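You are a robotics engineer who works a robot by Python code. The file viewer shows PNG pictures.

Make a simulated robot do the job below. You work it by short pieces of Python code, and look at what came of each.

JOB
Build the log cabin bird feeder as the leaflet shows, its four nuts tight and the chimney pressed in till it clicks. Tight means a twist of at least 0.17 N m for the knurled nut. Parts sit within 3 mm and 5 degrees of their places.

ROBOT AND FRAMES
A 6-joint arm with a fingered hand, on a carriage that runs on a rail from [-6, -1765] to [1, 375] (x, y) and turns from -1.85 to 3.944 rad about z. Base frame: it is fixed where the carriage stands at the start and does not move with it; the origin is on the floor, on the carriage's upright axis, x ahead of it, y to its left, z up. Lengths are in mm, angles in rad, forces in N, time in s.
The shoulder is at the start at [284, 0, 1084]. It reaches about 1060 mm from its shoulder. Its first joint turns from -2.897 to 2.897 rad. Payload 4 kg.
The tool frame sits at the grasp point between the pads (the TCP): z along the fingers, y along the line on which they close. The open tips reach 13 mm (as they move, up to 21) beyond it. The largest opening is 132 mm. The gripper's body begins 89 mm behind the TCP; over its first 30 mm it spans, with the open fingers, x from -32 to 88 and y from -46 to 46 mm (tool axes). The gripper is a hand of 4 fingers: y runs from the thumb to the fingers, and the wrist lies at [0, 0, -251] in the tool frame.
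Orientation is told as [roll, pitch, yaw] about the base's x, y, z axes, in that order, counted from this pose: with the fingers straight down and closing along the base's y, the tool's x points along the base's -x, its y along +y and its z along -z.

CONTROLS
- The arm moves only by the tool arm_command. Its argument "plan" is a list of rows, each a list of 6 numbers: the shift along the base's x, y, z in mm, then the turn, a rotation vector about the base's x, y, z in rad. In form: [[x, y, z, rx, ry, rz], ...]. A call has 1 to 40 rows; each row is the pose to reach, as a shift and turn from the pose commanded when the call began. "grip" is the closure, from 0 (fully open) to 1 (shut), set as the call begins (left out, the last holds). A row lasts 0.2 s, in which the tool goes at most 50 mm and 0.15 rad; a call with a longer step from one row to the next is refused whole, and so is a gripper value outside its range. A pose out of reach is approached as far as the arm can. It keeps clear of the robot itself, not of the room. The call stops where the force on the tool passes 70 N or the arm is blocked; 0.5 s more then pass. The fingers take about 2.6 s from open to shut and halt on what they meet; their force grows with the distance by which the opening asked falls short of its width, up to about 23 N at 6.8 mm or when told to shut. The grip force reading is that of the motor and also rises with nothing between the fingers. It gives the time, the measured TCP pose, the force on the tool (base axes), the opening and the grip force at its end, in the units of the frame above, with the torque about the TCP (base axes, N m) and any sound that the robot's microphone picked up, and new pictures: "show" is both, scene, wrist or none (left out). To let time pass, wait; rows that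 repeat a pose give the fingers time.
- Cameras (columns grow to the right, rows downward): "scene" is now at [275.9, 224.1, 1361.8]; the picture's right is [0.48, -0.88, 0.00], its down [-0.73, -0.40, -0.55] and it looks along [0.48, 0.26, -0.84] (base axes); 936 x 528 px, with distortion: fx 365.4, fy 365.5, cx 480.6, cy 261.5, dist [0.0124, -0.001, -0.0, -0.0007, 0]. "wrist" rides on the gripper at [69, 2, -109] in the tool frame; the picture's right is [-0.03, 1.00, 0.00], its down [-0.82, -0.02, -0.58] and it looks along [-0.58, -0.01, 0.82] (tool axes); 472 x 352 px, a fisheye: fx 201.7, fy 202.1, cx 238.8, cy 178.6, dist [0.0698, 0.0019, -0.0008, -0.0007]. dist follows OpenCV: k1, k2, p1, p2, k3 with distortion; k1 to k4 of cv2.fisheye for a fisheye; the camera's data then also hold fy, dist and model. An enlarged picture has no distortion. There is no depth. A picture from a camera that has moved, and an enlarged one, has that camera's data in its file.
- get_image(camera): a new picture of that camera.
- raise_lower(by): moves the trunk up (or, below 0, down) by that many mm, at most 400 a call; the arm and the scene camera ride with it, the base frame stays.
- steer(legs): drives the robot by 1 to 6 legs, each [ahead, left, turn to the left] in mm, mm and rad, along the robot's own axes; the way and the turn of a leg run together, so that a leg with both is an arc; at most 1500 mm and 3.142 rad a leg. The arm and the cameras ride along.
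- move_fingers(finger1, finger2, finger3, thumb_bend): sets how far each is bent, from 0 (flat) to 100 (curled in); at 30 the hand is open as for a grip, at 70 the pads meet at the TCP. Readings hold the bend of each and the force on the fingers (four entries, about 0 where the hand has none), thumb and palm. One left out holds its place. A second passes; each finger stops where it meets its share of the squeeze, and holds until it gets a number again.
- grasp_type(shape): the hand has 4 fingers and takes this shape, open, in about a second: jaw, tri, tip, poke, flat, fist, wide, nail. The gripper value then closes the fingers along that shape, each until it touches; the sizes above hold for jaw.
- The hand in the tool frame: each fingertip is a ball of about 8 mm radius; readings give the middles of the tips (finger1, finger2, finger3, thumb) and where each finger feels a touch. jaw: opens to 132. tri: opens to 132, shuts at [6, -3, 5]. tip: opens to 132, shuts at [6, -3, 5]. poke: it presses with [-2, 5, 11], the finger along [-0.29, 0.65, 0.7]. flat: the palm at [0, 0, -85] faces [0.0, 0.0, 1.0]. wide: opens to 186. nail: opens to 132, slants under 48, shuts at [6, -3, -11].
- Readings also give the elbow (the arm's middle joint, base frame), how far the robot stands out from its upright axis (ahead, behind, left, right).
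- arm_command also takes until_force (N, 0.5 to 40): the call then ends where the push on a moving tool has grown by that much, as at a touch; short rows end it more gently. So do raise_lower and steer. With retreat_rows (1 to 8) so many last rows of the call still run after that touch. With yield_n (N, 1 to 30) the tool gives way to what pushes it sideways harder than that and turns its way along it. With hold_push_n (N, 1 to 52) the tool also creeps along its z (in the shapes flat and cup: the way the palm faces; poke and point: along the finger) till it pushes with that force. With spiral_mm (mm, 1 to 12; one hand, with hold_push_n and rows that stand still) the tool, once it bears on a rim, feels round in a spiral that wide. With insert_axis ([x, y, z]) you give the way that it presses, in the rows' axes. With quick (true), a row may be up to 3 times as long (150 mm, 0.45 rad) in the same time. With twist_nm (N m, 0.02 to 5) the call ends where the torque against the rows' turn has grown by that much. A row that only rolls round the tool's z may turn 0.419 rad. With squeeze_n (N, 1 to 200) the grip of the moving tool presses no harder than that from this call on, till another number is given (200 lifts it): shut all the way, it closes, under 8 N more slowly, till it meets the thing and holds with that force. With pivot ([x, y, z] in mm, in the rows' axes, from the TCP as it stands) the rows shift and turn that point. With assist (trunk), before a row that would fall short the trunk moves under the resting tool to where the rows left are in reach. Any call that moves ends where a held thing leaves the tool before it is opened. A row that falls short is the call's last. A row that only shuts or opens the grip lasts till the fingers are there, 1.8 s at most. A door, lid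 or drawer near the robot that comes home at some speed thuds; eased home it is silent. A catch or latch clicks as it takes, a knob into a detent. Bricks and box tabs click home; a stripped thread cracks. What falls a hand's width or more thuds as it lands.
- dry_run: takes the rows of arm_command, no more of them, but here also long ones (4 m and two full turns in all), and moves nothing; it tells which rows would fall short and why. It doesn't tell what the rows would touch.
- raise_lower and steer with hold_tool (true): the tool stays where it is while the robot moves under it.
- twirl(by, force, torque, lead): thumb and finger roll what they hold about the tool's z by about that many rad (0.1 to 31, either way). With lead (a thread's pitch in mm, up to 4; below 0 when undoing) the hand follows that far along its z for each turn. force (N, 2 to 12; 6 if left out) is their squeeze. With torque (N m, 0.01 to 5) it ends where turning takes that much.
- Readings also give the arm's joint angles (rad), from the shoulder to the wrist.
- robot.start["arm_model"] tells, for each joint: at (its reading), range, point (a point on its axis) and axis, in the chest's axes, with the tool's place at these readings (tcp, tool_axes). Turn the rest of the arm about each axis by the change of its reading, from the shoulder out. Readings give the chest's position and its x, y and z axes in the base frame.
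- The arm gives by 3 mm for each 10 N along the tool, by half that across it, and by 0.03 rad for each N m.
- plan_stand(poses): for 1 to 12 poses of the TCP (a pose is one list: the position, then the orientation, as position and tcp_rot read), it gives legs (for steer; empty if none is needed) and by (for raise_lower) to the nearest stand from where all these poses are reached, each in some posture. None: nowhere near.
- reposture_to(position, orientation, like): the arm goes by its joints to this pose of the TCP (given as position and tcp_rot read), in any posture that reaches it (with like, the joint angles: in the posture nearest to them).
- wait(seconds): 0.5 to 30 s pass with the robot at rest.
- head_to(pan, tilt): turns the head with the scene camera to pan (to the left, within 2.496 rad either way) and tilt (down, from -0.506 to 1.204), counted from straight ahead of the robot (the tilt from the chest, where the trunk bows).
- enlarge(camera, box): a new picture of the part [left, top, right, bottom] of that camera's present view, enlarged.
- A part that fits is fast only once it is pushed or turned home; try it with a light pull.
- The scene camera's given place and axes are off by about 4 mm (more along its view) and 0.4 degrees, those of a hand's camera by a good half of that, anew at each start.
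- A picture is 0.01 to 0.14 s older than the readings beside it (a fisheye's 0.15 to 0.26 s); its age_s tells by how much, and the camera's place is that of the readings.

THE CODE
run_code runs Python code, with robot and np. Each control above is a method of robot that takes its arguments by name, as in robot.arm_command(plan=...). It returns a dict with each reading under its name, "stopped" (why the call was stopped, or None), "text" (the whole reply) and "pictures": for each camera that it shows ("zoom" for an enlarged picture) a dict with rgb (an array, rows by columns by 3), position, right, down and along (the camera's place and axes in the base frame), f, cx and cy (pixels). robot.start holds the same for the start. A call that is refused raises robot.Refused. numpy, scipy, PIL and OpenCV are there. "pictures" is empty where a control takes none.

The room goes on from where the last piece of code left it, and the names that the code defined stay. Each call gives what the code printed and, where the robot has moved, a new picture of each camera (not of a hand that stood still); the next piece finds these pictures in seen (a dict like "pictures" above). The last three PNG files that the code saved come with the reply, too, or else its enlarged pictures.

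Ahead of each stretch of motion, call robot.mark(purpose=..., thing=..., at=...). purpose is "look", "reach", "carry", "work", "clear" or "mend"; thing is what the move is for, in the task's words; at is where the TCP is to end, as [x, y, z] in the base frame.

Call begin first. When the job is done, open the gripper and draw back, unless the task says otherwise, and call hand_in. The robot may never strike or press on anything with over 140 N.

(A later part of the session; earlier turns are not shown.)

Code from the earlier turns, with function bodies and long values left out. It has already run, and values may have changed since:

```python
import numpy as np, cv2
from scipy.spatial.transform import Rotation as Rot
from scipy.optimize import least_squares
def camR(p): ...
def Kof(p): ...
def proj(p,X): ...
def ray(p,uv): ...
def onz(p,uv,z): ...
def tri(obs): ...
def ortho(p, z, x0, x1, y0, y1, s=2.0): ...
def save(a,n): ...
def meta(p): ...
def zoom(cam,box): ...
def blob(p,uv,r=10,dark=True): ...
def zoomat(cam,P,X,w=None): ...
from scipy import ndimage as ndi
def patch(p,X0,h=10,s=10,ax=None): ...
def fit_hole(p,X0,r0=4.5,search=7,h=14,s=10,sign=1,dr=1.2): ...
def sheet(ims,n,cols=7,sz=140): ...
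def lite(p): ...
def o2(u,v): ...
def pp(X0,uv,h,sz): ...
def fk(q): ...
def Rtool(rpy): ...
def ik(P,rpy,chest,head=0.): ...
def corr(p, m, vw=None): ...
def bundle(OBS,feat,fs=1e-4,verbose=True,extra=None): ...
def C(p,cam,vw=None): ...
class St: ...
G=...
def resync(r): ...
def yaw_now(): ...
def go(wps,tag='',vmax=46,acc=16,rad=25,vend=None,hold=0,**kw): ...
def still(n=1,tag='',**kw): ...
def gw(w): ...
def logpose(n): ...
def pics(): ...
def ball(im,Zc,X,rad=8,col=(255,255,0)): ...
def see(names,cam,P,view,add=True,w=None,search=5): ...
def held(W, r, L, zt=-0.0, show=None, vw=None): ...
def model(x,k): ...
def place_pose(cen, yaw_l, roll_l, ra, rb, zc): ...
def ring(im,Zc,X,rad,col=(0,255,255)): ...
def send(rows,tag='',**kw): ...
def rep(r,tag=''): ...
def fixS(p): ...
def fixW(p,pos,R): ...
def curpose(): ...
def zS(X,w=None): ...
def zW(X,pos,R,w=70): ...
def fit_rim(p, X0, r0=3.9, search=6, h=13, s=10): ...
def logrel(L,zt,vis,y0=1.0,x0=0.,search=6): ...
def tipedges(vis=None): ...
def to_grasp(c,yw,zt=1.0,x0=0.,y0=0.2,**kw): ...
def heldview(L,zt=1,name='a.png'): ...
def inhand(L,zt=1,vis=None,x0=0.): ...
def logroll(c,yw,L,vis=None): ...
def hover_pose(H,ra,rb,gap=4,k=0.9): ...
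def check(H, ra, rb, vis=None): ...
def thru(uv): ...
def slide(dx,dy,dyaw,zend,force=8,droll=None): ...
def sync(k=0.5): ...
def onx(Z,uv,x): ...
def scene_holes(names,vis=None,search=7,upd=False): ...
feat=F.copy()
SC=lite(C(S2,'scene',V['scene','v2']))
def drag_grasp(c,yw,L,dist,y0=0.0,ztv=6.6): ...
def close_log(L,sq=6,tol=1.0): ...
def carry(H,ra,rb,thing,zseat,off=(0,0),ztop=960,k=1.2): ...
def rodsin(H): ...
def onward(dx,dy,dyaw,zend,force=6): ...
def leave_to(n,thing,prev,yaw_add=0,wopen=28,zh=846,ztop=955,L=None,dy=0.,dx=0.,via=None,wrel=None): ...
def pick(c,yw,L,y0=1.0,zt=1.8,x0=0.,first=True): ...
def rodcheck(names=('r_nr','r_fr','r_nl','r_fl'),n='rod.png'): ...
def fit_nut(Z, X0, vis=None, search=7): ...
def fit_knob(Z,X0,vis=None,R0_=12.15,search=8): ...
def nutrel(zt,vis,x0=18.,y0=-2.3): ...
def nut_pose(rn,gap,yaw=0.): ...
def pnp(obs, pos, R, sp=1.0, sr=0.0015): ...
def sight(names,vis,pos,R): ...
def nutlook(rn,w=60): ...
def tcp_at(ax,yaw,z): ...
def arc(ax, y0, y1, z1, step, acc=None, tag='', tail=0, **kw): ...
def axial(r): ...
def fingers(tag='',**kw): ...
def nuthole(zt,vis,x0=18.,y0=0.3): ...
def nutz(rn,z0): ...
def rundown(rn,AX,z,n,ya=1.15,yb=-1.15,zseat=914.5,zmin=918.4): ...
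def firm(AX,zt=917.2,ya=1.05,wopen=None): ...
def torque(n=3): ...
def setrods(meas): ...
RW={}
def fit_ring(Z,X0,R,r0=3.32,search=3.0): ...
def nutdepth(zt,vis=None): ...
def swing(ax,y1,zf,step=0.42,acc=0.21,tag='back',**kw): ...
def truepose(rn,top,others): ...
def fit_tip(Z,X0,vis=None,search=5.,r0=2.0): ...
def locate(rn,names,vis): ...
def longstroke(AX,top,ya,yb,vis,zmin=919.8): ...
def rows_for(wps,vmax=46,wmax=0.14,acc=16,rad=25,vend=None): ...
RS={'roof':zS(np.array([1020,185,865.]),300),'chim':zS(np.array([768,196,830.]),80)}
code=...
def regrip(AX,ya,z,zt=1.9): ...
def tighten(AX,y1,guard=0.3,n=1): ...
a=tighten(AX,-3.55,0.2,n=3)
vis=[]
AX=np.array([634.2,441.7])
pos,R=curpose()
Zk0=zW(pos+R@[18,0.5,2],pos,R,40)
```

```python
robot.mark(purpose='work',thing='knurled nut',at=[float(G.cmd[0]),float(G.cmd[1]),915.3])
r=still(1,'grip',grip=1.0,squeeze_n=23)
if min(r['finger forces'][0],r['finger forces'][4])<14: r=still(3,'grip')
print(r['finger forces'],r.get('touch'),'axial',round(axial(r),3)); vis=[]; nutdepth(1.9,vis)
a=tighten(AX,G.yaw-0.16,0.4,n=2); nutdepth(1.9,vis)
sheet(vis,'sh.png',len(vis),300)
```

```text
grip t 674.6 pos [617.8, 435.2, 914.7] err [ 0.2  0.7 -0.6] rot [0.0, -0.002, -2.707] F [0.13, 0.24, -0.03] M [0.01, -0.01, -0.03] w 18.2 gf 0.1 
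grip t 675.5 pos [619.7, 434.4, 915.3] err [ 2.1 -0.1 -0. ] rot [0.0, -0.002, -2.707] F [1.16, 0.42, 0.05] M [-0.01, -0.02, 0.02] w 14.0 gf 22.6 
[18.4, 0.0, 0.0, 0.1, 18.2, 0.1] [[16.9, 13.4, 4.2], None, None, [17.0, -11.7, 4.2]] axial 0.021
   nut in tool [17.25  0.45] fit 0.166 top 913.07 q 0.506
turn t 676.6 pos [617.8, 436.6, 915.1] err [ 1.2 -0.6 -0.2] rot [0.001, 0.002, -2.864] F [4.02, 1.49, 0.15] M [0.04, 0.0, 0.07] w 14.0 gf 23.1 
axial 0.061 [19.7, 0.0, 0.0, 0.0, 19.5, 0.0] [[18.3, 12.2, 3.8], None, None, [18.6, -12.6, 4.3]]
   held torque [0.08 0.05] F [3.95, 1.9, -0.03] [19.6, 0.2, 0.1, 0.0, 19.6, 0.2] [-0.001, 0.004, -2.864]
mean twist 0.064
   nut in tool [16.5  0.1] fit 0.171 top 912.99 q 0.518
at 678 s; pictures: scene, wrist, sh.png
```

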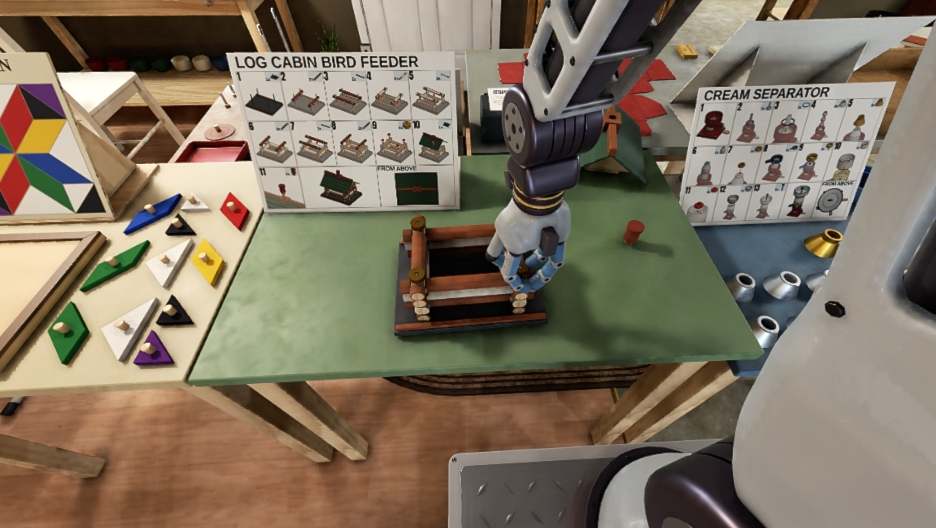

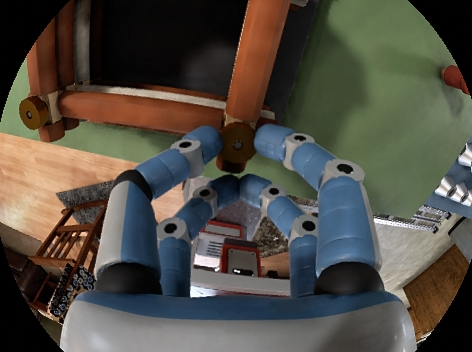

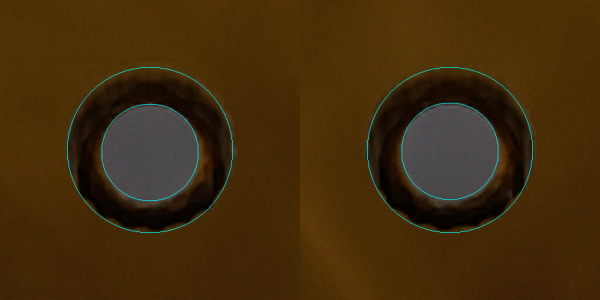

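```python
code='''
def knurl(Z,pos,R,zt=1.9,vis=None):
    X=pos+R@[18,0.5,zt]; Xc,e=fit_ring(Z,X,R)
    im=patch(Z,Xc,15,16,ax=(R@[1,0,0.],R@[0,1.,0])); 
    if vis is not None: vis.append(np.clip(im.astype(float)*2,0,255).astype(np.uint8))
    f=np.log(ndi.gaussian_filter(im.astype(float),(1,1,0))+6); a=np.linspace(-0.8,0.8,200); rs=np.arange(11,13.2,.04); out=[]
    for base in (0,np.pi):
        v=np.stack([ndi.map_coordinates(f[...,k],[240+16*np.outer(np.cos(a+base),rs),240+16*np.outer(np.sin(a+base),rs)],order=1) for k in range(3)],-1)
        g=np.linalg.norm(np.gradient(v,axis=1),axis=2); w=np.clip(g-0.6*g.max(1,keepdims=True),0,None); r=(w*rs).sum(1)/w.sum(1); r=r-np.polyval(np.polyfit(a,r,2),a)
        best=max((abs((r*np.exp(1j*n*(a+base))).mean()),n) for n in range(14,36)); z=(r*np.exp(1j*best[1]*(a+base))).mean()
        out.append((best[1],round(float(np.angle(z)/best[1]),3),round(float(abs(z)),3)))
    return out
'''
exec(code); open('hlp.py','a').write(code)
vis=[]; e0=[e for e in G.log if abs(e['time']-673.3)<.05][0]
print(knurl(Zk0,np.array(e0['position']),Rtool(e0['tcp_rot']),vis=vis))
pos,R=curpose(); Zk1=zW(pos+R@[18,0.5,2],pos,R,40); print(knurl(Zk1,pos,R,vis=vis)); sheet(vis,'sh.png',2,480)
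print(G.last['text'])
```

```text
[(18, 0.084, 0.12), (19, -0.046, 0.088)]
[(18, -0.075, 0.103), (19, 0.133, 0.086)]
time: 677.6
position: [617.8, 436.6, 915.1]
tcp_rot: [-0.001, 0.004, -2.864]
wrist_force: [4.5, 1.8, -0.1]
mean force: [3.95, 1.9, -0.03]
moment: [-0.03, 0.0, 0.07]
grip_width: 14.0
grip_force: 22.7
shape: tip
bend: [65.0, 71.0, 72.0, 63.0]
finger forces: [19.6, 0.2, 0.1, 0.0, 19.6, 0.2]
fingertips: [[18.6, 17.0, 3.2], [-17.9, 5.3, 4.0], [-17.9, -5.1, 3.7], [19.7, -16.6, 4.2]]
touch: [[17.7, 11.7, 3.8], -, -, [17.7, -12.5, 3.7]]
joint angles: [-0.298, 0.253, 0.0, 2.428, -0.002, 0.457, 1.59]
elbow: [422.7, 376.3, 1483.3]
trunk travel left (down, up): [-400.0, 228.0]
robot x, y, heading: [2.0, 333.6, -0.002]
stands out: [711.0, 300.0, 271.0, 2330.0]
chest position: [284.7, 335.3, 1085.2]
chest axes: [[1.0, -0.0017, -0.0001], [0.0017, 1.0, -0.0001], [0.0001, 0.0001, 1.0]]
head pan, tilt: [-0.051, 0.901]
at 678 s; pictures: sh.png
```

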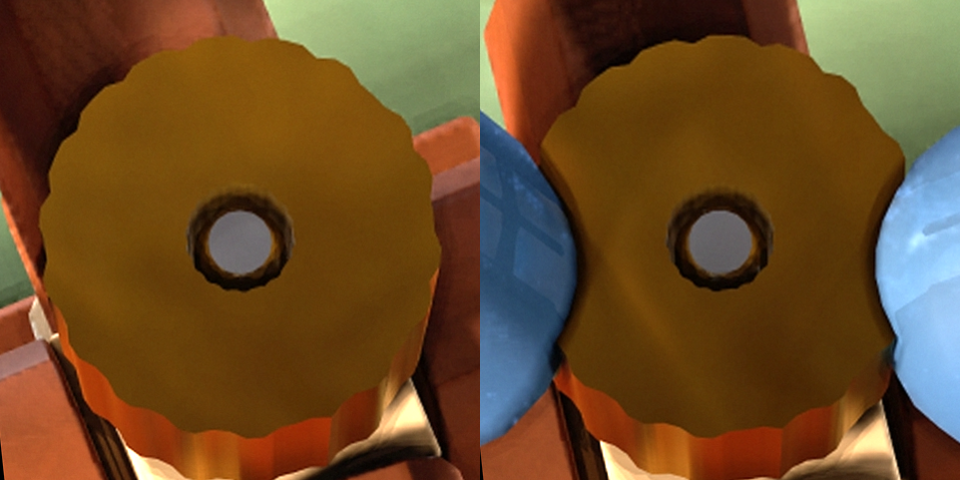

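```python
def phase():
    pos,R=curpose(); Z=zW(pos+R@[18,0.5,2],pos,R,40); X=pos+R@[18,0.5,1.9]; Xc,e=fit_ring(Z,X,R); c=R.T@(Xc-pos); k=knurl(Z,pos,R)
    print('   nut in tool',c[:2].round(2),'knurl',k); return c,k
pos,R=curpose(); AX=AX+(R@[-1.0,0,0])[:2]; print(AX)
for i in range(3):
    r=arc(AX,G.yaw,G.yaw-0.07,G.cmd[2],0.035,acc=0.035,tag='turn',tail=2); a=axial(r); print('axial',round(a,3),r['finger forces'],r.get('touch'))
    c,k=phase()
    if a>0.19 or np.linalg.norm(r['mean force'])>6.5: break
```

```text
[633.24 441.43]
turn t 678.5 pos [616.3, 438.3, 914.3] err [ 0.9  0.1 -1. ] rot [0.001, 0.003, -2.936] F [3.07, 1.88, -0.2] M [0.04, 0.09, 0.02] w 13.9 gf 23.1 
axial -0.004 [18.0, 0.0, 0.0, 0.1, 19.7, 0.0] [[19.5, 11.7, 4.2], None, None, [18.0, -11.4, 4.1]]
   nut in tool [17.95  0.2 ] knurl [(17, -0.142, 0.111), (18, -0.105, 0.09)]
turn t 679.5 pos [615.1, 438.7, 914.4] err [-0.1 -0.8 -0.9] rot [0.003, 0.002, -3.003] F [2.97, 0.7, 0.15] M [0.02, 0.07, 0.05] w 13.5 gf 22.9 
axial 0.043 [18.8, 0.0, 0.0, 0.0, 18.8, 0.0] [[18.9, 11.6, 3.9], None, None, [18.1, -12.2, 4.2]]
   nut in tool [18.35  0.25] knurl [(17, 0.149, 0.105), (18, 0.165, 0.084)]
turn t 680.3 pos [615.1, 441.4, 913.9] err [-0.   0.7 -1.4] rot [0.003, -0.002, -3.072] F [2.28, -0.04, -0.15] M [-0.01, 0.02, 0.06] w 13.5 gf 23.5 
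axial 0.062 [19.3, 0.1, 0.0, 0.0, 19.1, 0.1] [[18.3, 11.7, 3.9], None, None, [17.9, -11.8, 3.9]]
   nut in tool [18.95  0.3 ] knurl [(18, 0.075, 0.108), (18, 0.101, 0.088)]
at 680 s; pictures: scene, wrist, 1253_zoom.png, 1255_zoom.png, 1257_zoom.png
```

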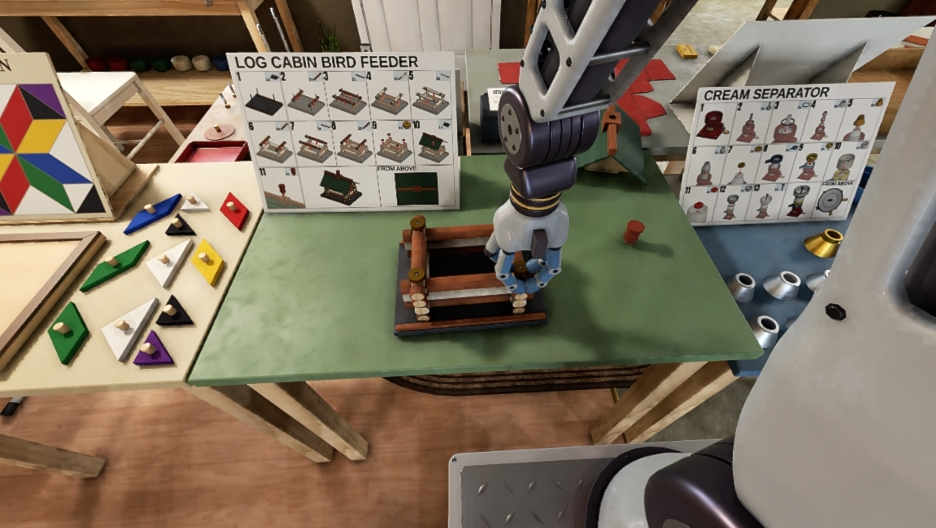

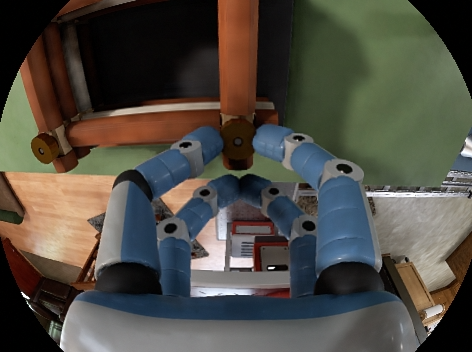

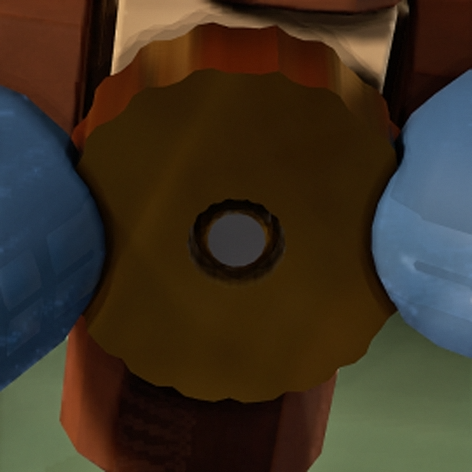

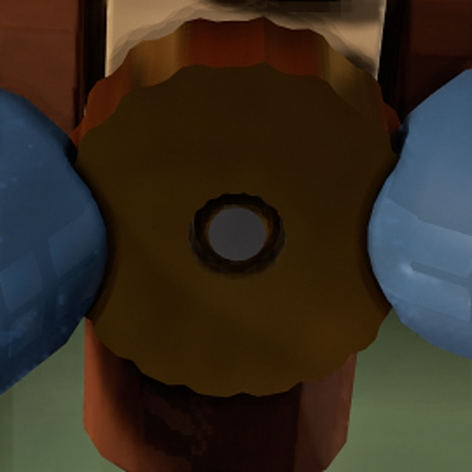

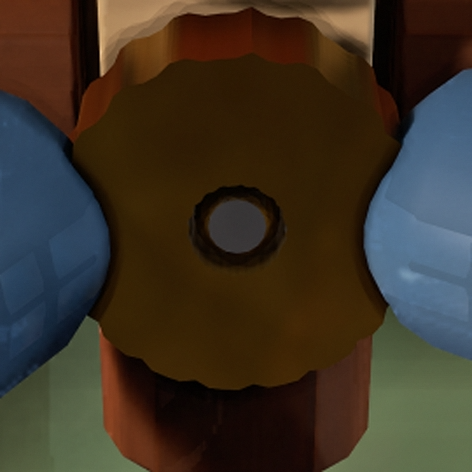

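```python
pos,R=curpose(); AX=AX+(R@[0.4,0,0])[:2]
for i in range(3):
    r=arc(AX,G.yaw,G.yaw-0.13,G.cmd[2],0.07,acc=0.07,tag='turn',tail=2); a=axial(r); print('axial',round(a,3),r['finger forces'],r.get('touch'))
    c,k=phase()
    if a>0.18 or np.linalg.norm(r['mean force'])>6.5 or abs(c[0]-18.3)>1.7: break
save(np.zeros((4,4,3),np.uint8),'z.png')
```

```text
turn t 681.3 pos [614.9, 442.1, 915.3] err [-0.7 -1.   0. ] rot [0.003, -0.002, 3.079] F [-0.04, -1.3, -0.17] M [0.03, -0.03, 0.17] w 13.5 gf 22.8 
axial 0.194 [20.5, 0.0, 0.0, 0.0, 19.6, 0.0] [[18.3, 12.1, 4.4], None, None, [18.2, -12.5, 3.6]]
   nut in tool [18.55  0.35] knurl [(17, -0.032, 0.106), (19, 0.15, 0.073)]
at 681 s; pictures: scene, wrist
```

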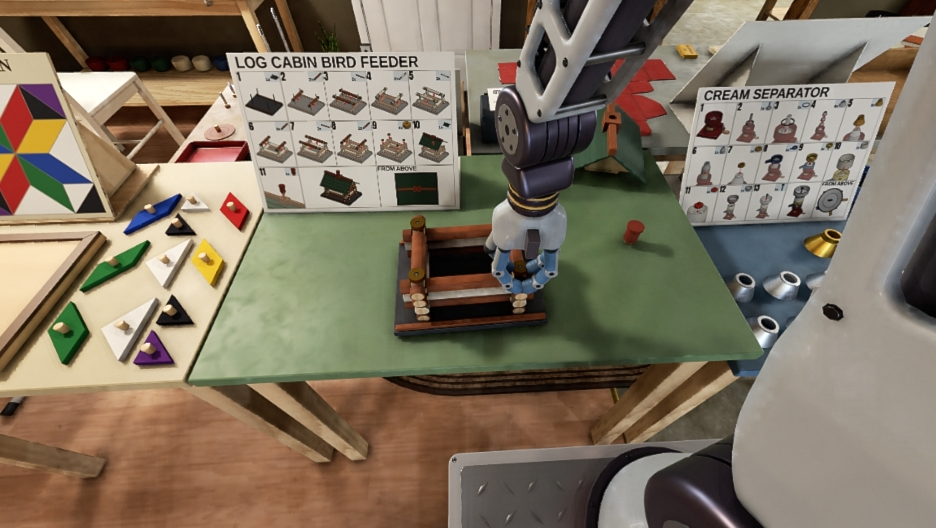

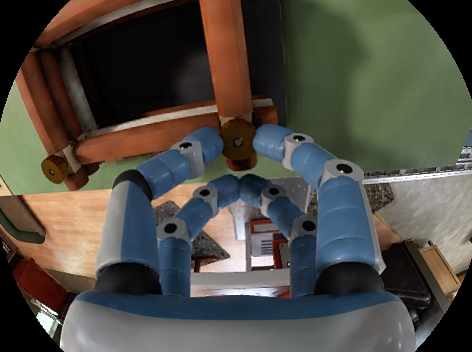

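```python
r=arc(AX,G.yaw,G.yaw-0.06,G.cmd[2],0.03,acc=0.03,tag='turn',tail=2); a=axial(r); print('axial',round(a,3),r['finger forces'],r.get('touch'))
torque(3); c,k=phase()
save(np.zeros((4,4,3),np.uint8),'z.png')
```

```text
turn t 682.1 pos [616.2, 444.0, 914.3] err [ 0.5 -0.2 -1. ] rot [0.001, -0.002, 3.022] F [-0.99, -0.32, -0.29] M [0.0, -0.02, 0.25] w 13.5 gf 23.1 
axial 0.258 [20.3, 0.0, 0.0, 0.0, 20.9, 0.1] [[18.1, 12.2, 4.2], None, None, [18.9, -11.9, 3.7]]
   held torque [0.18 0.21 0.19] F [-0.47, 0.85, 0.17] [20.4, 0.0, 0.0, 0.0, 21.0, 0.0] [0.001, -0.002, 3.022]
   nut in tool [17.8  0.2] knurl [(17, -0.089, 0.098), (18, -0.064, 0.088)]
at 684 s; pictures: scene, wrist
```

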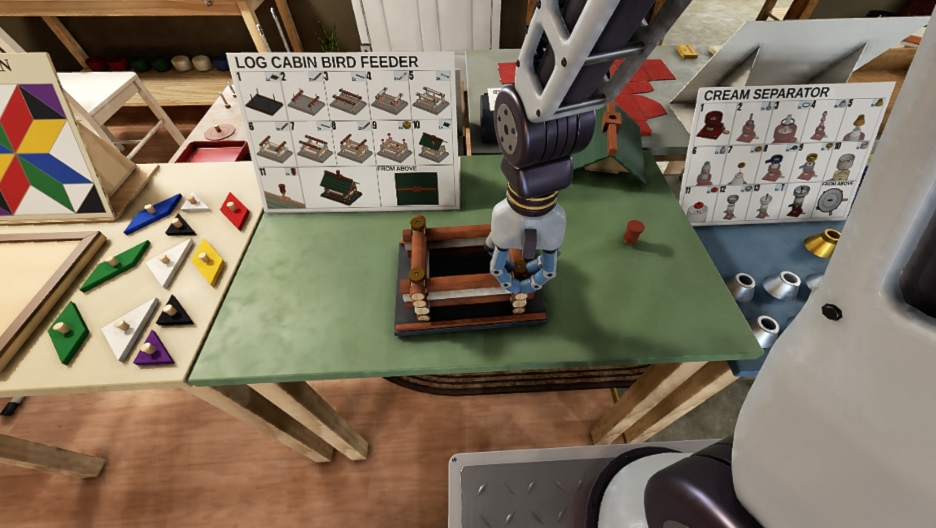

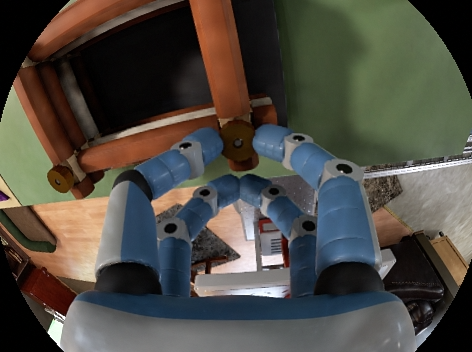

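```python
feat['top_nr']=np.r_[feat['r_nr'][:2],913.1]
RS['block']=zS(np.array([1050,177,900.]),110); save(RS['block']['rgb'],'a.png')
z=robot.enlarge(camera='scene',box=[385,115,465,165])['pictures']['zoom']; z2=robot.enlarge(camera='scene',box=[255,160,460,212])['pictures']['zoom']
save(z['rgb'],'b.png'); save(z2['rgb'],'c.png')
```

```text
at 684 s; pictures: a.png, b.png, c.png
```

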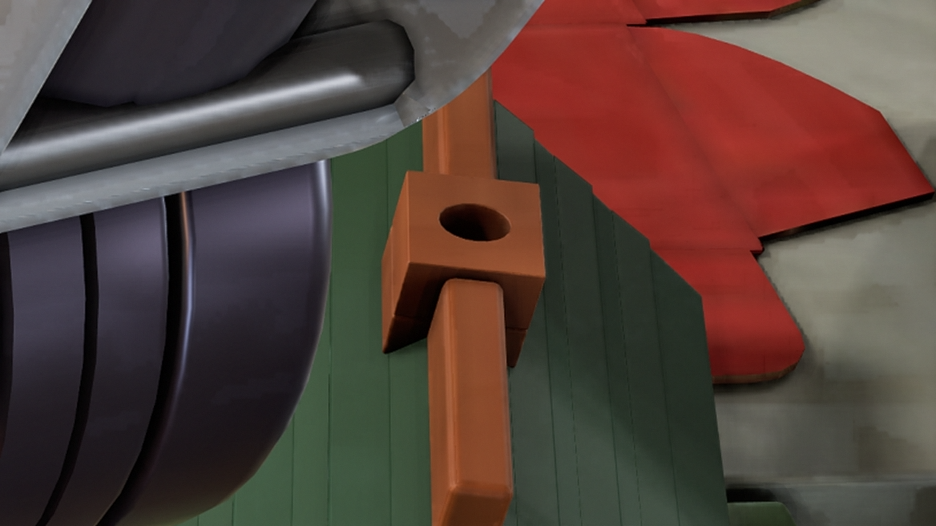

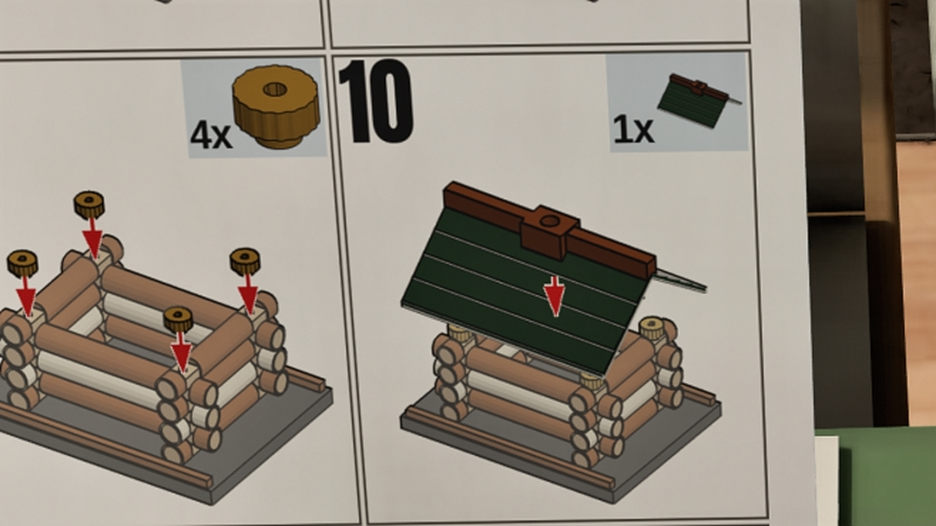

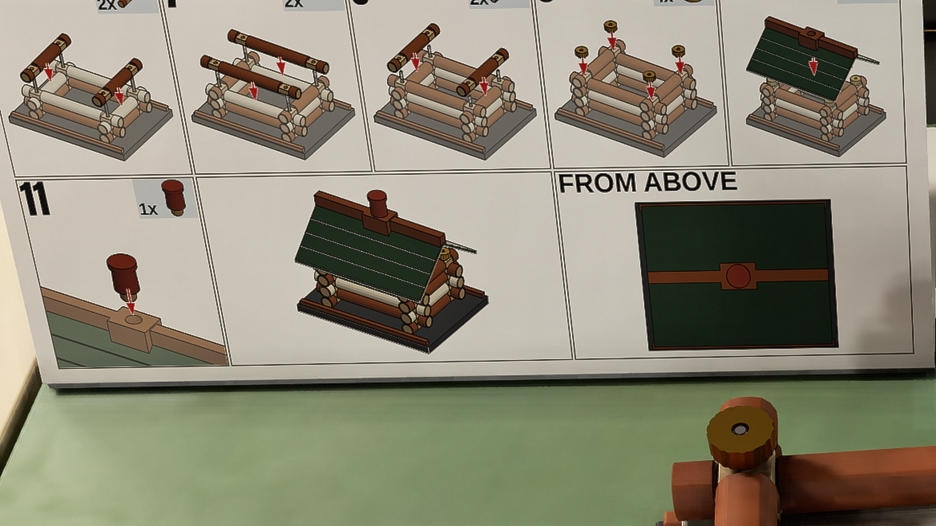

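```python
def big(im,k=2): return cv2.resize(im,None,fx=k,fy=k,interpolation=cv2.INTER_CUBIC)
save(np.hstack([big(RW['roofA']['rgb'],1.5),big(RW['roofB']['rgb'],1.5)]) if RW['roofA']['rgb'].shape==RW['roofB']['rgb'].shape else RW['roofA']['rgb'],'a.png')
print({k:v['rgb'].shape for k,v in RW.items()})
save(big(RS['roof']['rgb'][90:410,300:620],3),'b.png')
sheet([RW[k]['rgb'] for k in('c1','c2','e1','roofB')],'c.png',4,400)
```

```text
{'c1': (472, 472, 3), 'e1': (472, 472, 3), 'r_nl': (472, 472, 3), 'r_nr': (472, 472, 3), 'ch1': (472, 472, 3), 'roofA': (472, 472, 3), 'ch2': (472, 472, 3), 'roofB': (472, 472, 3), 'c2': (472, 472, 3)}
at 684 s; pictures: a.png, b.png, c.png
```

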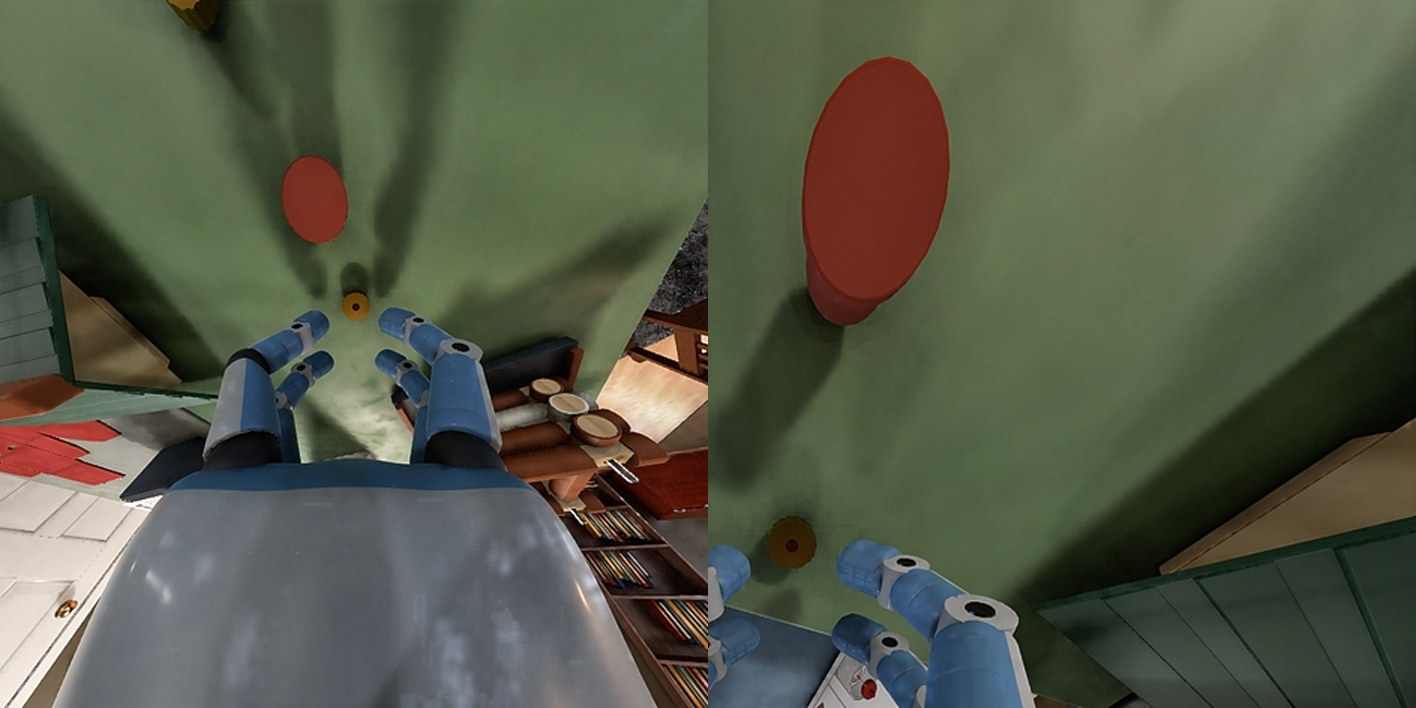

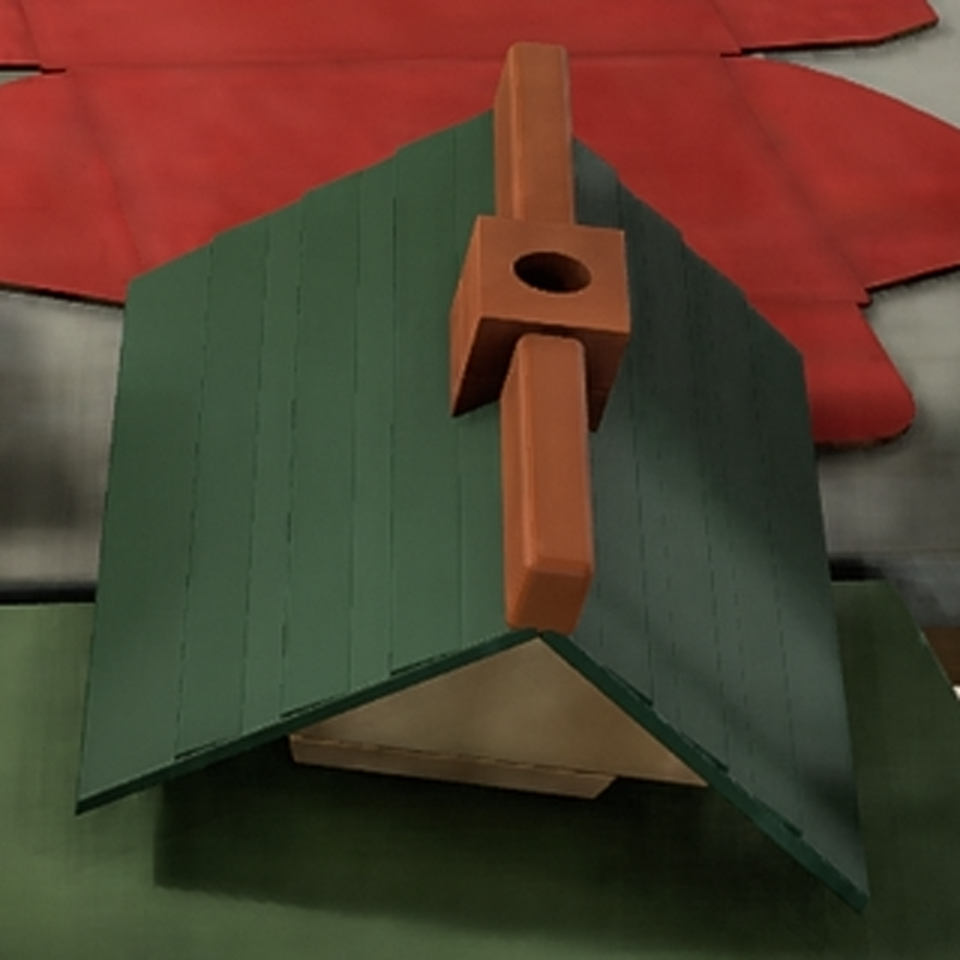

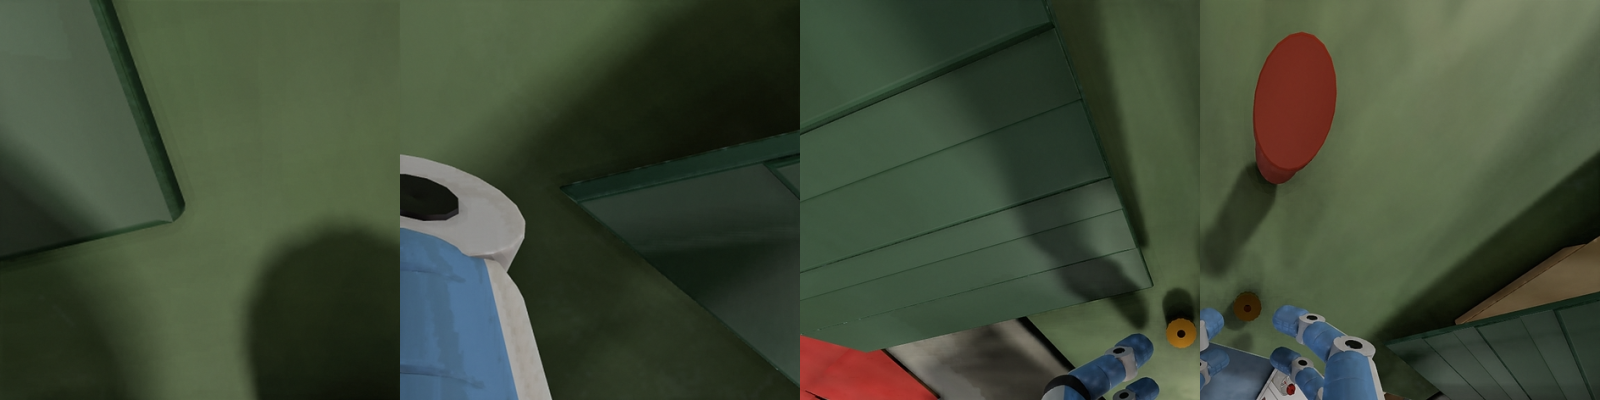

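```python
Zr=RS['roof']; cvt=lambda u,v:(300+(u+.5)/3-.5,90+(v+.5)/3-.5)
names=['cx','cy','yaw','bl','bw','bz','el','ew','ez','rl','rw','rz','pl','pw','ql','qw','qz','ax','az']
x0=np.array([1055,175,-.26,22,16,911,114,94,828,114,7,907,65,40,68,43,808,114,890.])
def model(x):
    q=dict(zip(names,x)); Rz=Rot.from_euler('z',q['yaw']).as_matrix()
    W=lambda a,b,z:np.array([q['cx'],q['cy'],0])+Rz@[a,b,z]
    return q,W
def pts(x):
    q,W=model(x); o=[]
    S=lambda X,uv,w=1:o.append((Zr,X,cvt(*uv),w))
    S(W(q['bl'],q['bw'],q['bz']),(479,215)); S(W(q['bl'],-q['bw'],q['bz']),(625,230)); S(W(-q['bl'],-q['bw'],q['bz']),(630,333)); S(W(-q['bl'],q['bw'],q['bz']),(480,317)); S(W(0,0,q['bz']),(552,271))
    S(W(-q['el'],q['ew'],q['ez']),(77,806)); S(W(-q['el'],-q['ew'],q['ez']),(868,900)); S(W(q['el'],q['ew'],q['ez']),(130,281)); S(W(q['el'],-q['ew'],q['ez']),(803,356))
    S(W(-q['rl'],q['rw'],q['rz']),(523,567),.5); S(W(-q['rl'],-q['rw'],q['rz']),(594,572),.5); S(W(q['rl'],q['rw'],q['rz']),(510,44),.5); S(W(q['rl'],-q['rw'],q['rz']),(568,45),.5)
    S(W(-q['pl'],q['pw'],800.3),(295,763),.5); S(W(-q['pl'],-q['pw'],800.3),(598,798),.5); S(W(-q['ql'],q['qw'],q['qz']),(290,738),.3); S(W(-q['ql'],-q['qw'],q['qz']),(615,777),.3)
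    S(W(-q['el'],0,q['az']),(540,628),.5)
    B=RS['block']
    for X,uv in ((W(q['bl'],q['bw'],q['bz']),(407,171)),(W(q['bl'],-q['bw'],q['bz']),(540,183)),(W(-q['bl'],-q['bw'],q['bz']),(545,277)),(W(-q['bl'],q['bw'],q['bz']),(409,263)),(W(0,0,q['bz']),(475,222))): o.append((B,X,uv,.4))
    o.append((RW['c1'],W(-q['el'],q['ew'],q['ez']),(176*1.18,220*1.18),.15)); o.append((RW['c2'],W(-q['el'],-q['ew'],q['ez']),(170*1.18,197*1.18),.1))
    return o
f=lambda x:np.r_[np.concatenate([(proj(Z,X)[0]-uv)*w for Z,X,uv,w in pts(x)]),(x-x0)*.002]
sol=least_squares(f,x0,x_scale='jac',loss='soft_l1'); RQ,RWf=model(sol.x); print({k:round(v,3 if k=='yaw' else 1) for k,v in RQ.items()})
print(np.round(sol.fun[:-len(x0)].reshape(-1,2),1).tolist())
J=sol.jac; print(dict(zip(names,np.sqrt(np.diag(np.linalg.inv(J.T@J))).round(2)*.5)))
```

```text
{'cx': np.float64(1063.2), 'cy': np.float64(174.0), 'yaw': np.float64(-0.25), 'bl': np.float64(24.1), 'bw': np.float64(17.9), 'bz': np.float64(904.8), 'el': np.float64(122.7), 'ew': np.float64(94.8), 'ez': np.float64(821.1), 'rl': np.float64(122.2), 'rw': np.float64(7.7), 'rz': np.float64(901.6), 'pl': np.float64(66.1), 'pw': np.float64(38.6), 'ql': np.float64(65.4), 'qw': np.float64(41.2), 'qz': np.float64(807.0), 'ax': np.float64(114.0), 'az': np.float64(886.2)}
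[[-0.0, -0.1], [-0.2, 0.0], [0.5, 0.0], [0.3, -0.1], [0.6, 0.6], [0.5, -0.4], [-0.1, 1.5], [0.1, 0.4], [-1.0, -0.5], [0.7, -0.2], [0.5, 0.3], [0.1, -0.2], [0.2, 0.6], [-0.1, -0.2], [-0.2, 0.2], [0.0, -0.1], [-0.0, 0.1], [0.5, 0.1], [0.0, -0.5], [-0.4, 0.3], [0.2, 0.0], [-0.1, -0.3], [-0.1, 0.2], [-0.0, 1.8], [0.4, 0.4]]
{'cx': np.float64(0.585), 'cy': np.float64(0.265), 'yaw': np.float64(0.0), 'bl': np.float64(0.245), 'bw': np.float64(0.13), 'bz': np.float64(0.365), 'el': np.float64(0.49), 'ew': np.float64(0.22), 'ez': np.float64(0.5), 'rl': np.float64(0.76), 'rw': np.float64(0.405), 'rz': np.float64(0.555), 'pl': np.float64(1.105), 'pw': np.float64(0.545), 'ql': np.float64(4.815), 'qw': np.float64(0.93), 'qz': np.float64(3.455), 'ax': np.float64(250.0), 'az': np.float64(0.825)}
at 684 s; pictures: none, as the robot has not moved
```

```python
cen=np.mean([feat[k][:2] for k in('r_nr','r_fr','r_nl','r_fl')],0); print(cen)
yg=RQ['yaw']-np.pi
def rel(P,yw): return [float(v) for v in [*(np.array(P)-G.cmd),0,0,yw-G.yaw]]
r=robot.dry_run(plan=[rel([G.cmd[0],G.cmd[1],960],G.yaw),rel([1063,174,945],yg),rel([1063,174,896],yg),rel([1063,174,960],yg),rel([1000,220,1030],yg+.3),rel([*cen,1030],-1.528),rel([*cen,982],-1.528)])
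print(r['text'])
```

```text
[685.25 523.93]
every row is in reach
fingertips at the last pose, as now bent (base frame): [[701.0, 542.0, 978.0], [691.0, 506.0, 978.0], [681.0, 505.0, 978.0], [669.0, 541.0, 978.0]]
at 684 s; pictures: scene, wrist
```

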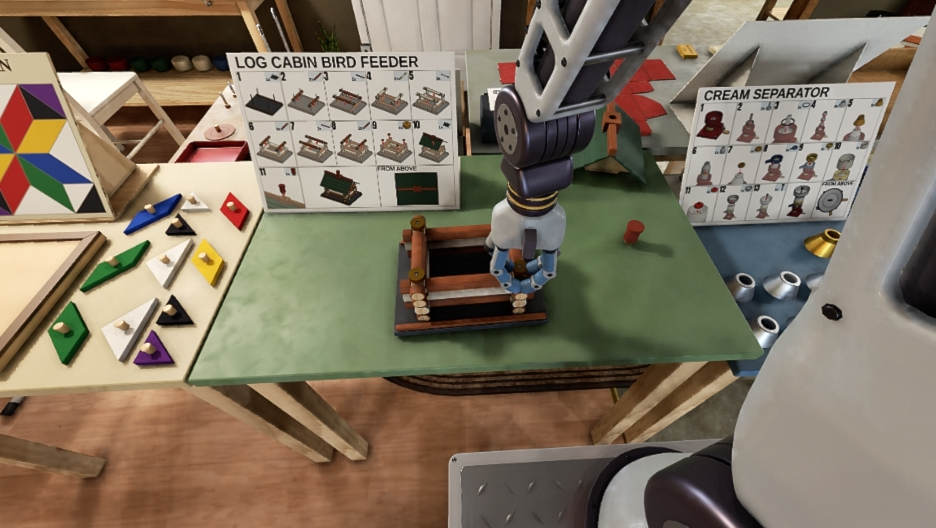

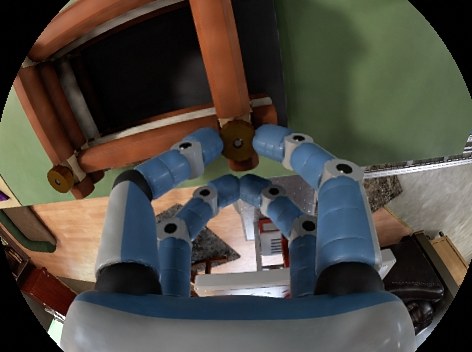

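```python
robot.mark(purpose='clear',thing='knurled nut',at=[float(G.cmd[0]),float(G.cmd[1]),955])
still(1,'open',grip=gw(38))
robot.mark(purpose='reach',thing='roof',at=[1063.2,174.0,897])
p=G.cmd.copy()
r=go([[p[0],p[1],965,G.yaw],[1063.2,174,965,yg],[1063.2,174,943,yg]],'hover',rad=[(20,70),(70,11)],vend=9); G.yaw=yg
r=robot.grasp_type(shape='jaw'); rep(r,'jaw')
pos,R=curpose(); Z=zW(np.array([1063.2,174,904.8]),pos,R,90); im=Z['rgb'].copy(); RW['block1']=Z
for a,b in((1,1),(1,-1),(-1,-1),(-1,1),(0,0)):
    u=proj(Z,RWf(a*RQ['bl'],b*RQ['bw'],RQ['bz']))[0]; cv2.circle(im,(int(u[0]),int(u[1])),3,(0,255,255),1)
save(big(im,2),'a.png'); rodcheck()
```

```text
open t 685.3 pos [616.2, 443.9, 914.8] err [ 0.5 -0.3 -0.5] rot [0.003, -0.003, 3.015] F [-0.34, 0.27, 0.23] M [-0.01, -0.01, 0.0] w 39.6 gf 0.0 
hover t 689.2 pos [1063.4, 172.6, 941.4] err [ 0.2 -1.4 -1.6] rot [-0.003, -0.004, 2.888] F [-0.4, -0.8, -0.5] M [-0.02, -0.01, 0.01] w 39.2 gf 0.1 
jaw t 690.1 pos [1063.6, 172.7, 941.8] err [ 0.4 -1.3 -1.2] rot [-0.003, -0.002, 2.888] F [-1.0, -0.2, -0.1] M [0.0, 0.0, 0.0] w 124.0 gf 0.0
at 690 s; pictures: scene, wrist, a.png, rod.png
```

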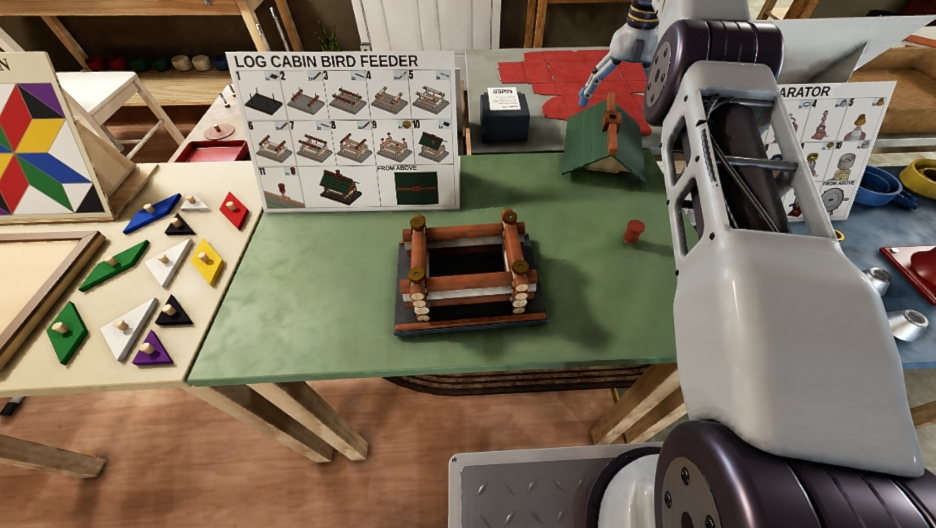

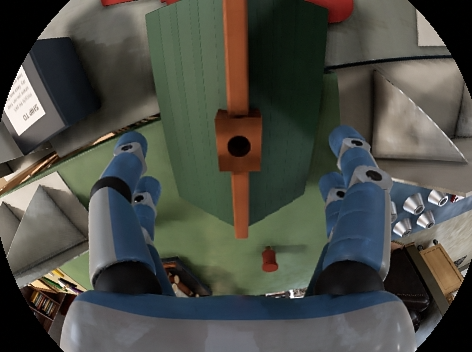

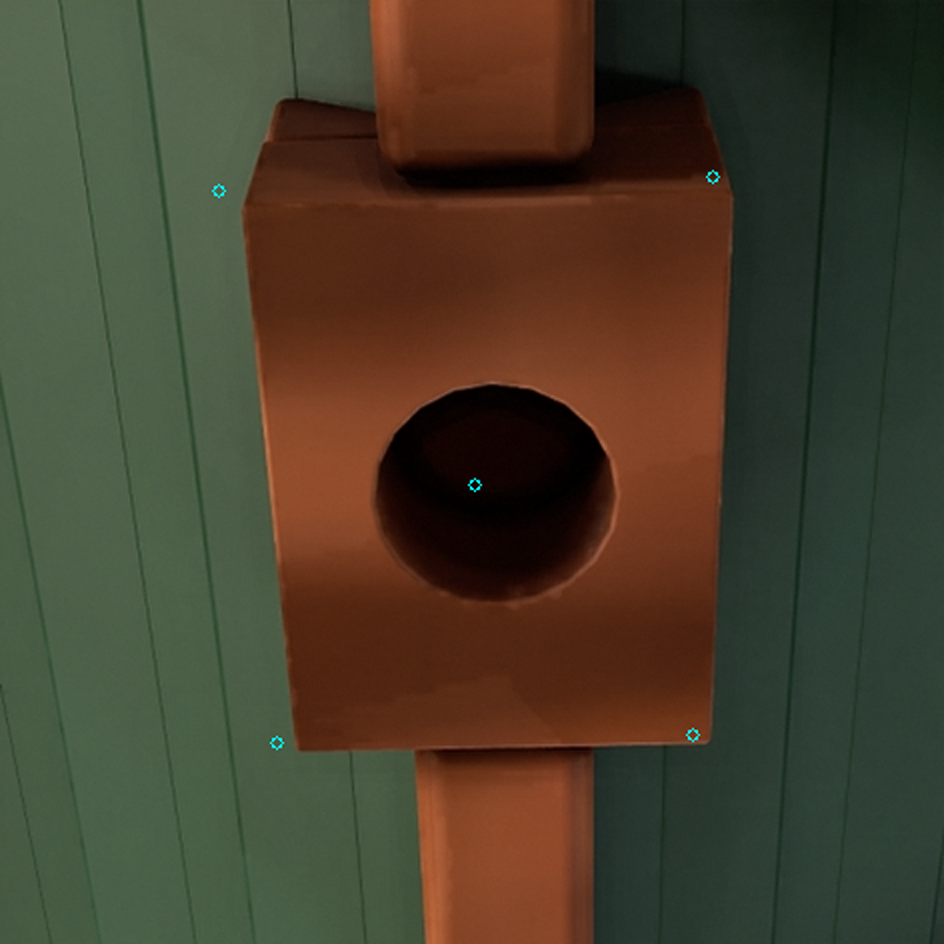

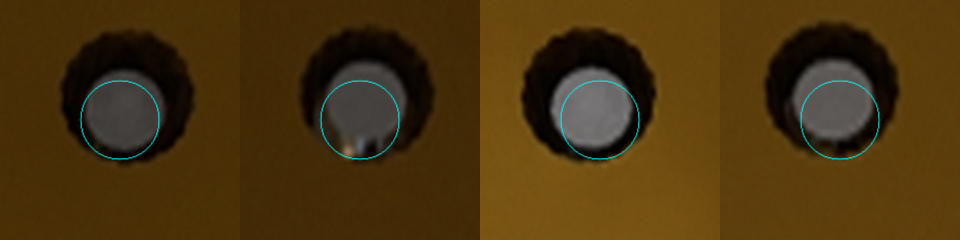

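```python
print(G.last['chest position'],G.last['chest axes'],G.last['trunk travel left (down, up)'],G.last['robot x, y, heading'],G.last['head pan, tilt'])
print(robot.get_image(camera='scene')['pictures']['scene']['position'],SC['position'])
Z=RW['block1']; uv=np.array([(244,207),(733,193),(710,743),(298,750)])/2-0.25
pos,R=curpose()
def blockfit(Z,uv,pos,R,bl=None,bw=None,zt=None):
    sg=[(1,-1),(1,1),(-1,1),(-1,-1)]
    def f(x):
        Rz=Rot.from_euler('z',x[3]).as_matrix()
        return np.r_[np.concatenate([proj(Z,pos+R@(x[:3]+Rz@[a*x[4],b*x[5],0]))[0]-u for (a,b),u in zip(sg,uv)]),(x[2]-zt)*0.3 if zt is not None else 0,(x[4]-bl)*3 if bl else 0,(x[5]-bw)*3 if bw else 0]
    s_=least_squares(f,[0,0,zt or 30,0,24,18]); print('block in tool',s_.x.round(3),'res',np.abs(s_.fun).max().round(2)); return s_.x
b=blockfit(Z,uv,pos,R,zt=pos[2]-904.8); b=blockfit(Z,uv,pos,R,bl=24.1,bw=17.9,zt=pos[2]-904.8)
Xc,r_,e,v=fit_hole(Z,pos+R@b[:3],9.3,search=2,h=16); print(R.T@(Xc-pos),r_,e)
```

```text
[285.6, 335.5, 1082.0] [[1.0, -0.0017, 0.0], [0.0017, 1.0, 0.0], [0.0, 0.0, 1.0]] [-400.0, 228.0] [2.0, 333.6, -0.002] [-0.051, 0.901]
[ 291.8  520.7 1366.6] [ 290.86  522.22 1361.6 ]
block in tool [-1.55  0.57 37.   -0.   23.8  17.82] res 0.5
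block in tool [-2.1   0.56 38.11 -0.   23.99 17.96] res 0.55
[-2.09  0.43 38.11] 9.548090103921993 0.026977237880355887
at 690 s; pictures: none, as the robot has not moved
```

```python
code='''
G.dS=np.zeros(3)
def fixS(p):
    q=dict(p)
    for k in('position','right','down','along'): q[k]=SC[k]
    q['position']=np.array(SC['position'])+G.dS
    return q
def camfit(obs):
    # obs: (true point, where it shows with the present camera); moves the scene camera to match
    C=np.array(SC['position'])+G.dS; D=[(Xs-C)/np.linalg.norm(Xs-C) for X,Xs in obs]
    f=lambda d:np.r_[np.concatenate([np.cross(X-C-d,u) for (X,Xs),u in zip(obs,D)])/0.07,(G.dS+d)/[1,1,3]]
    s_=least_squares(f,np.zeros(3)); G.dS=G.dS+s_.x; print('scene camera shift',G.dS.round(2),'res mm',(np.abs(s_.fun[:-3]).max()*.07).round(2))
'''
exec(code); open('hlp.py','a').write(code)
obs=[]; vis=[]
for k in('r_nr','r_fr','r_nl','r_fl'):
    Z=zS(feat[k],80); X,q=fit_tip(Z,feat[k],vis,search=2.5); obs.append((feat[k],X)); print(k,(X-feat[k]).round(2))
camfit(obs)
Zf=zS(np.r_[cen-[60,0],840],330); save(Zf['rgb'],'a.png'); RS['feeder']=Zf
d=R@[b[0],b[1]-0.6,0]; P=G.cmd+0.5*(pos-G.cmd)+[d[0],d[1],0]; P[2]=897.0; print(P)
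r=go([[P[0],P[1],G.cmd[2]-14,G.yaw],[*P,G.yaw]],'down',vmax=12,acc=6,vend=5,rad=5,grip=gw(56))
pos,R=curpose(); Z=zW(pos+R@[0,0,-7.8],pos,R,90); Xc,r_,e,v=fit_hole(Z,pos+R@[0,0.5,-7.8],9.5,search=4,h=18); print(R.T@(Xc-pos),r_,e); save(big(Z['rgb'],1.5),'b.png')
```

```text
r_nr [ 0.5 -0.2  0. ]
r_fr [ 0.7 -0.2  0. ]
r_nl [0.5 0.3 0. ]
r_fl [1.  0.3 0. ]
scene camera shift [ 0.54 -0.04 -1.38] res mm 0.12
[1061.38  173.92  897.  ]
down t 691.8 pos [1061.0, 173.7, 897.4] err [-0.4 -0.2  0.4] rot [-0.003, -0.004, 2.888] F [0.5, 0.2, 0.0] M [0.01, 0.0, 0.01] w 58.1 gf 0.0 
[-0.65  0.61 -7.8 ] 9.562848270997675 0.037550009891022994
at 692 s; pictures: scene, wrist, a.png, b.png
```

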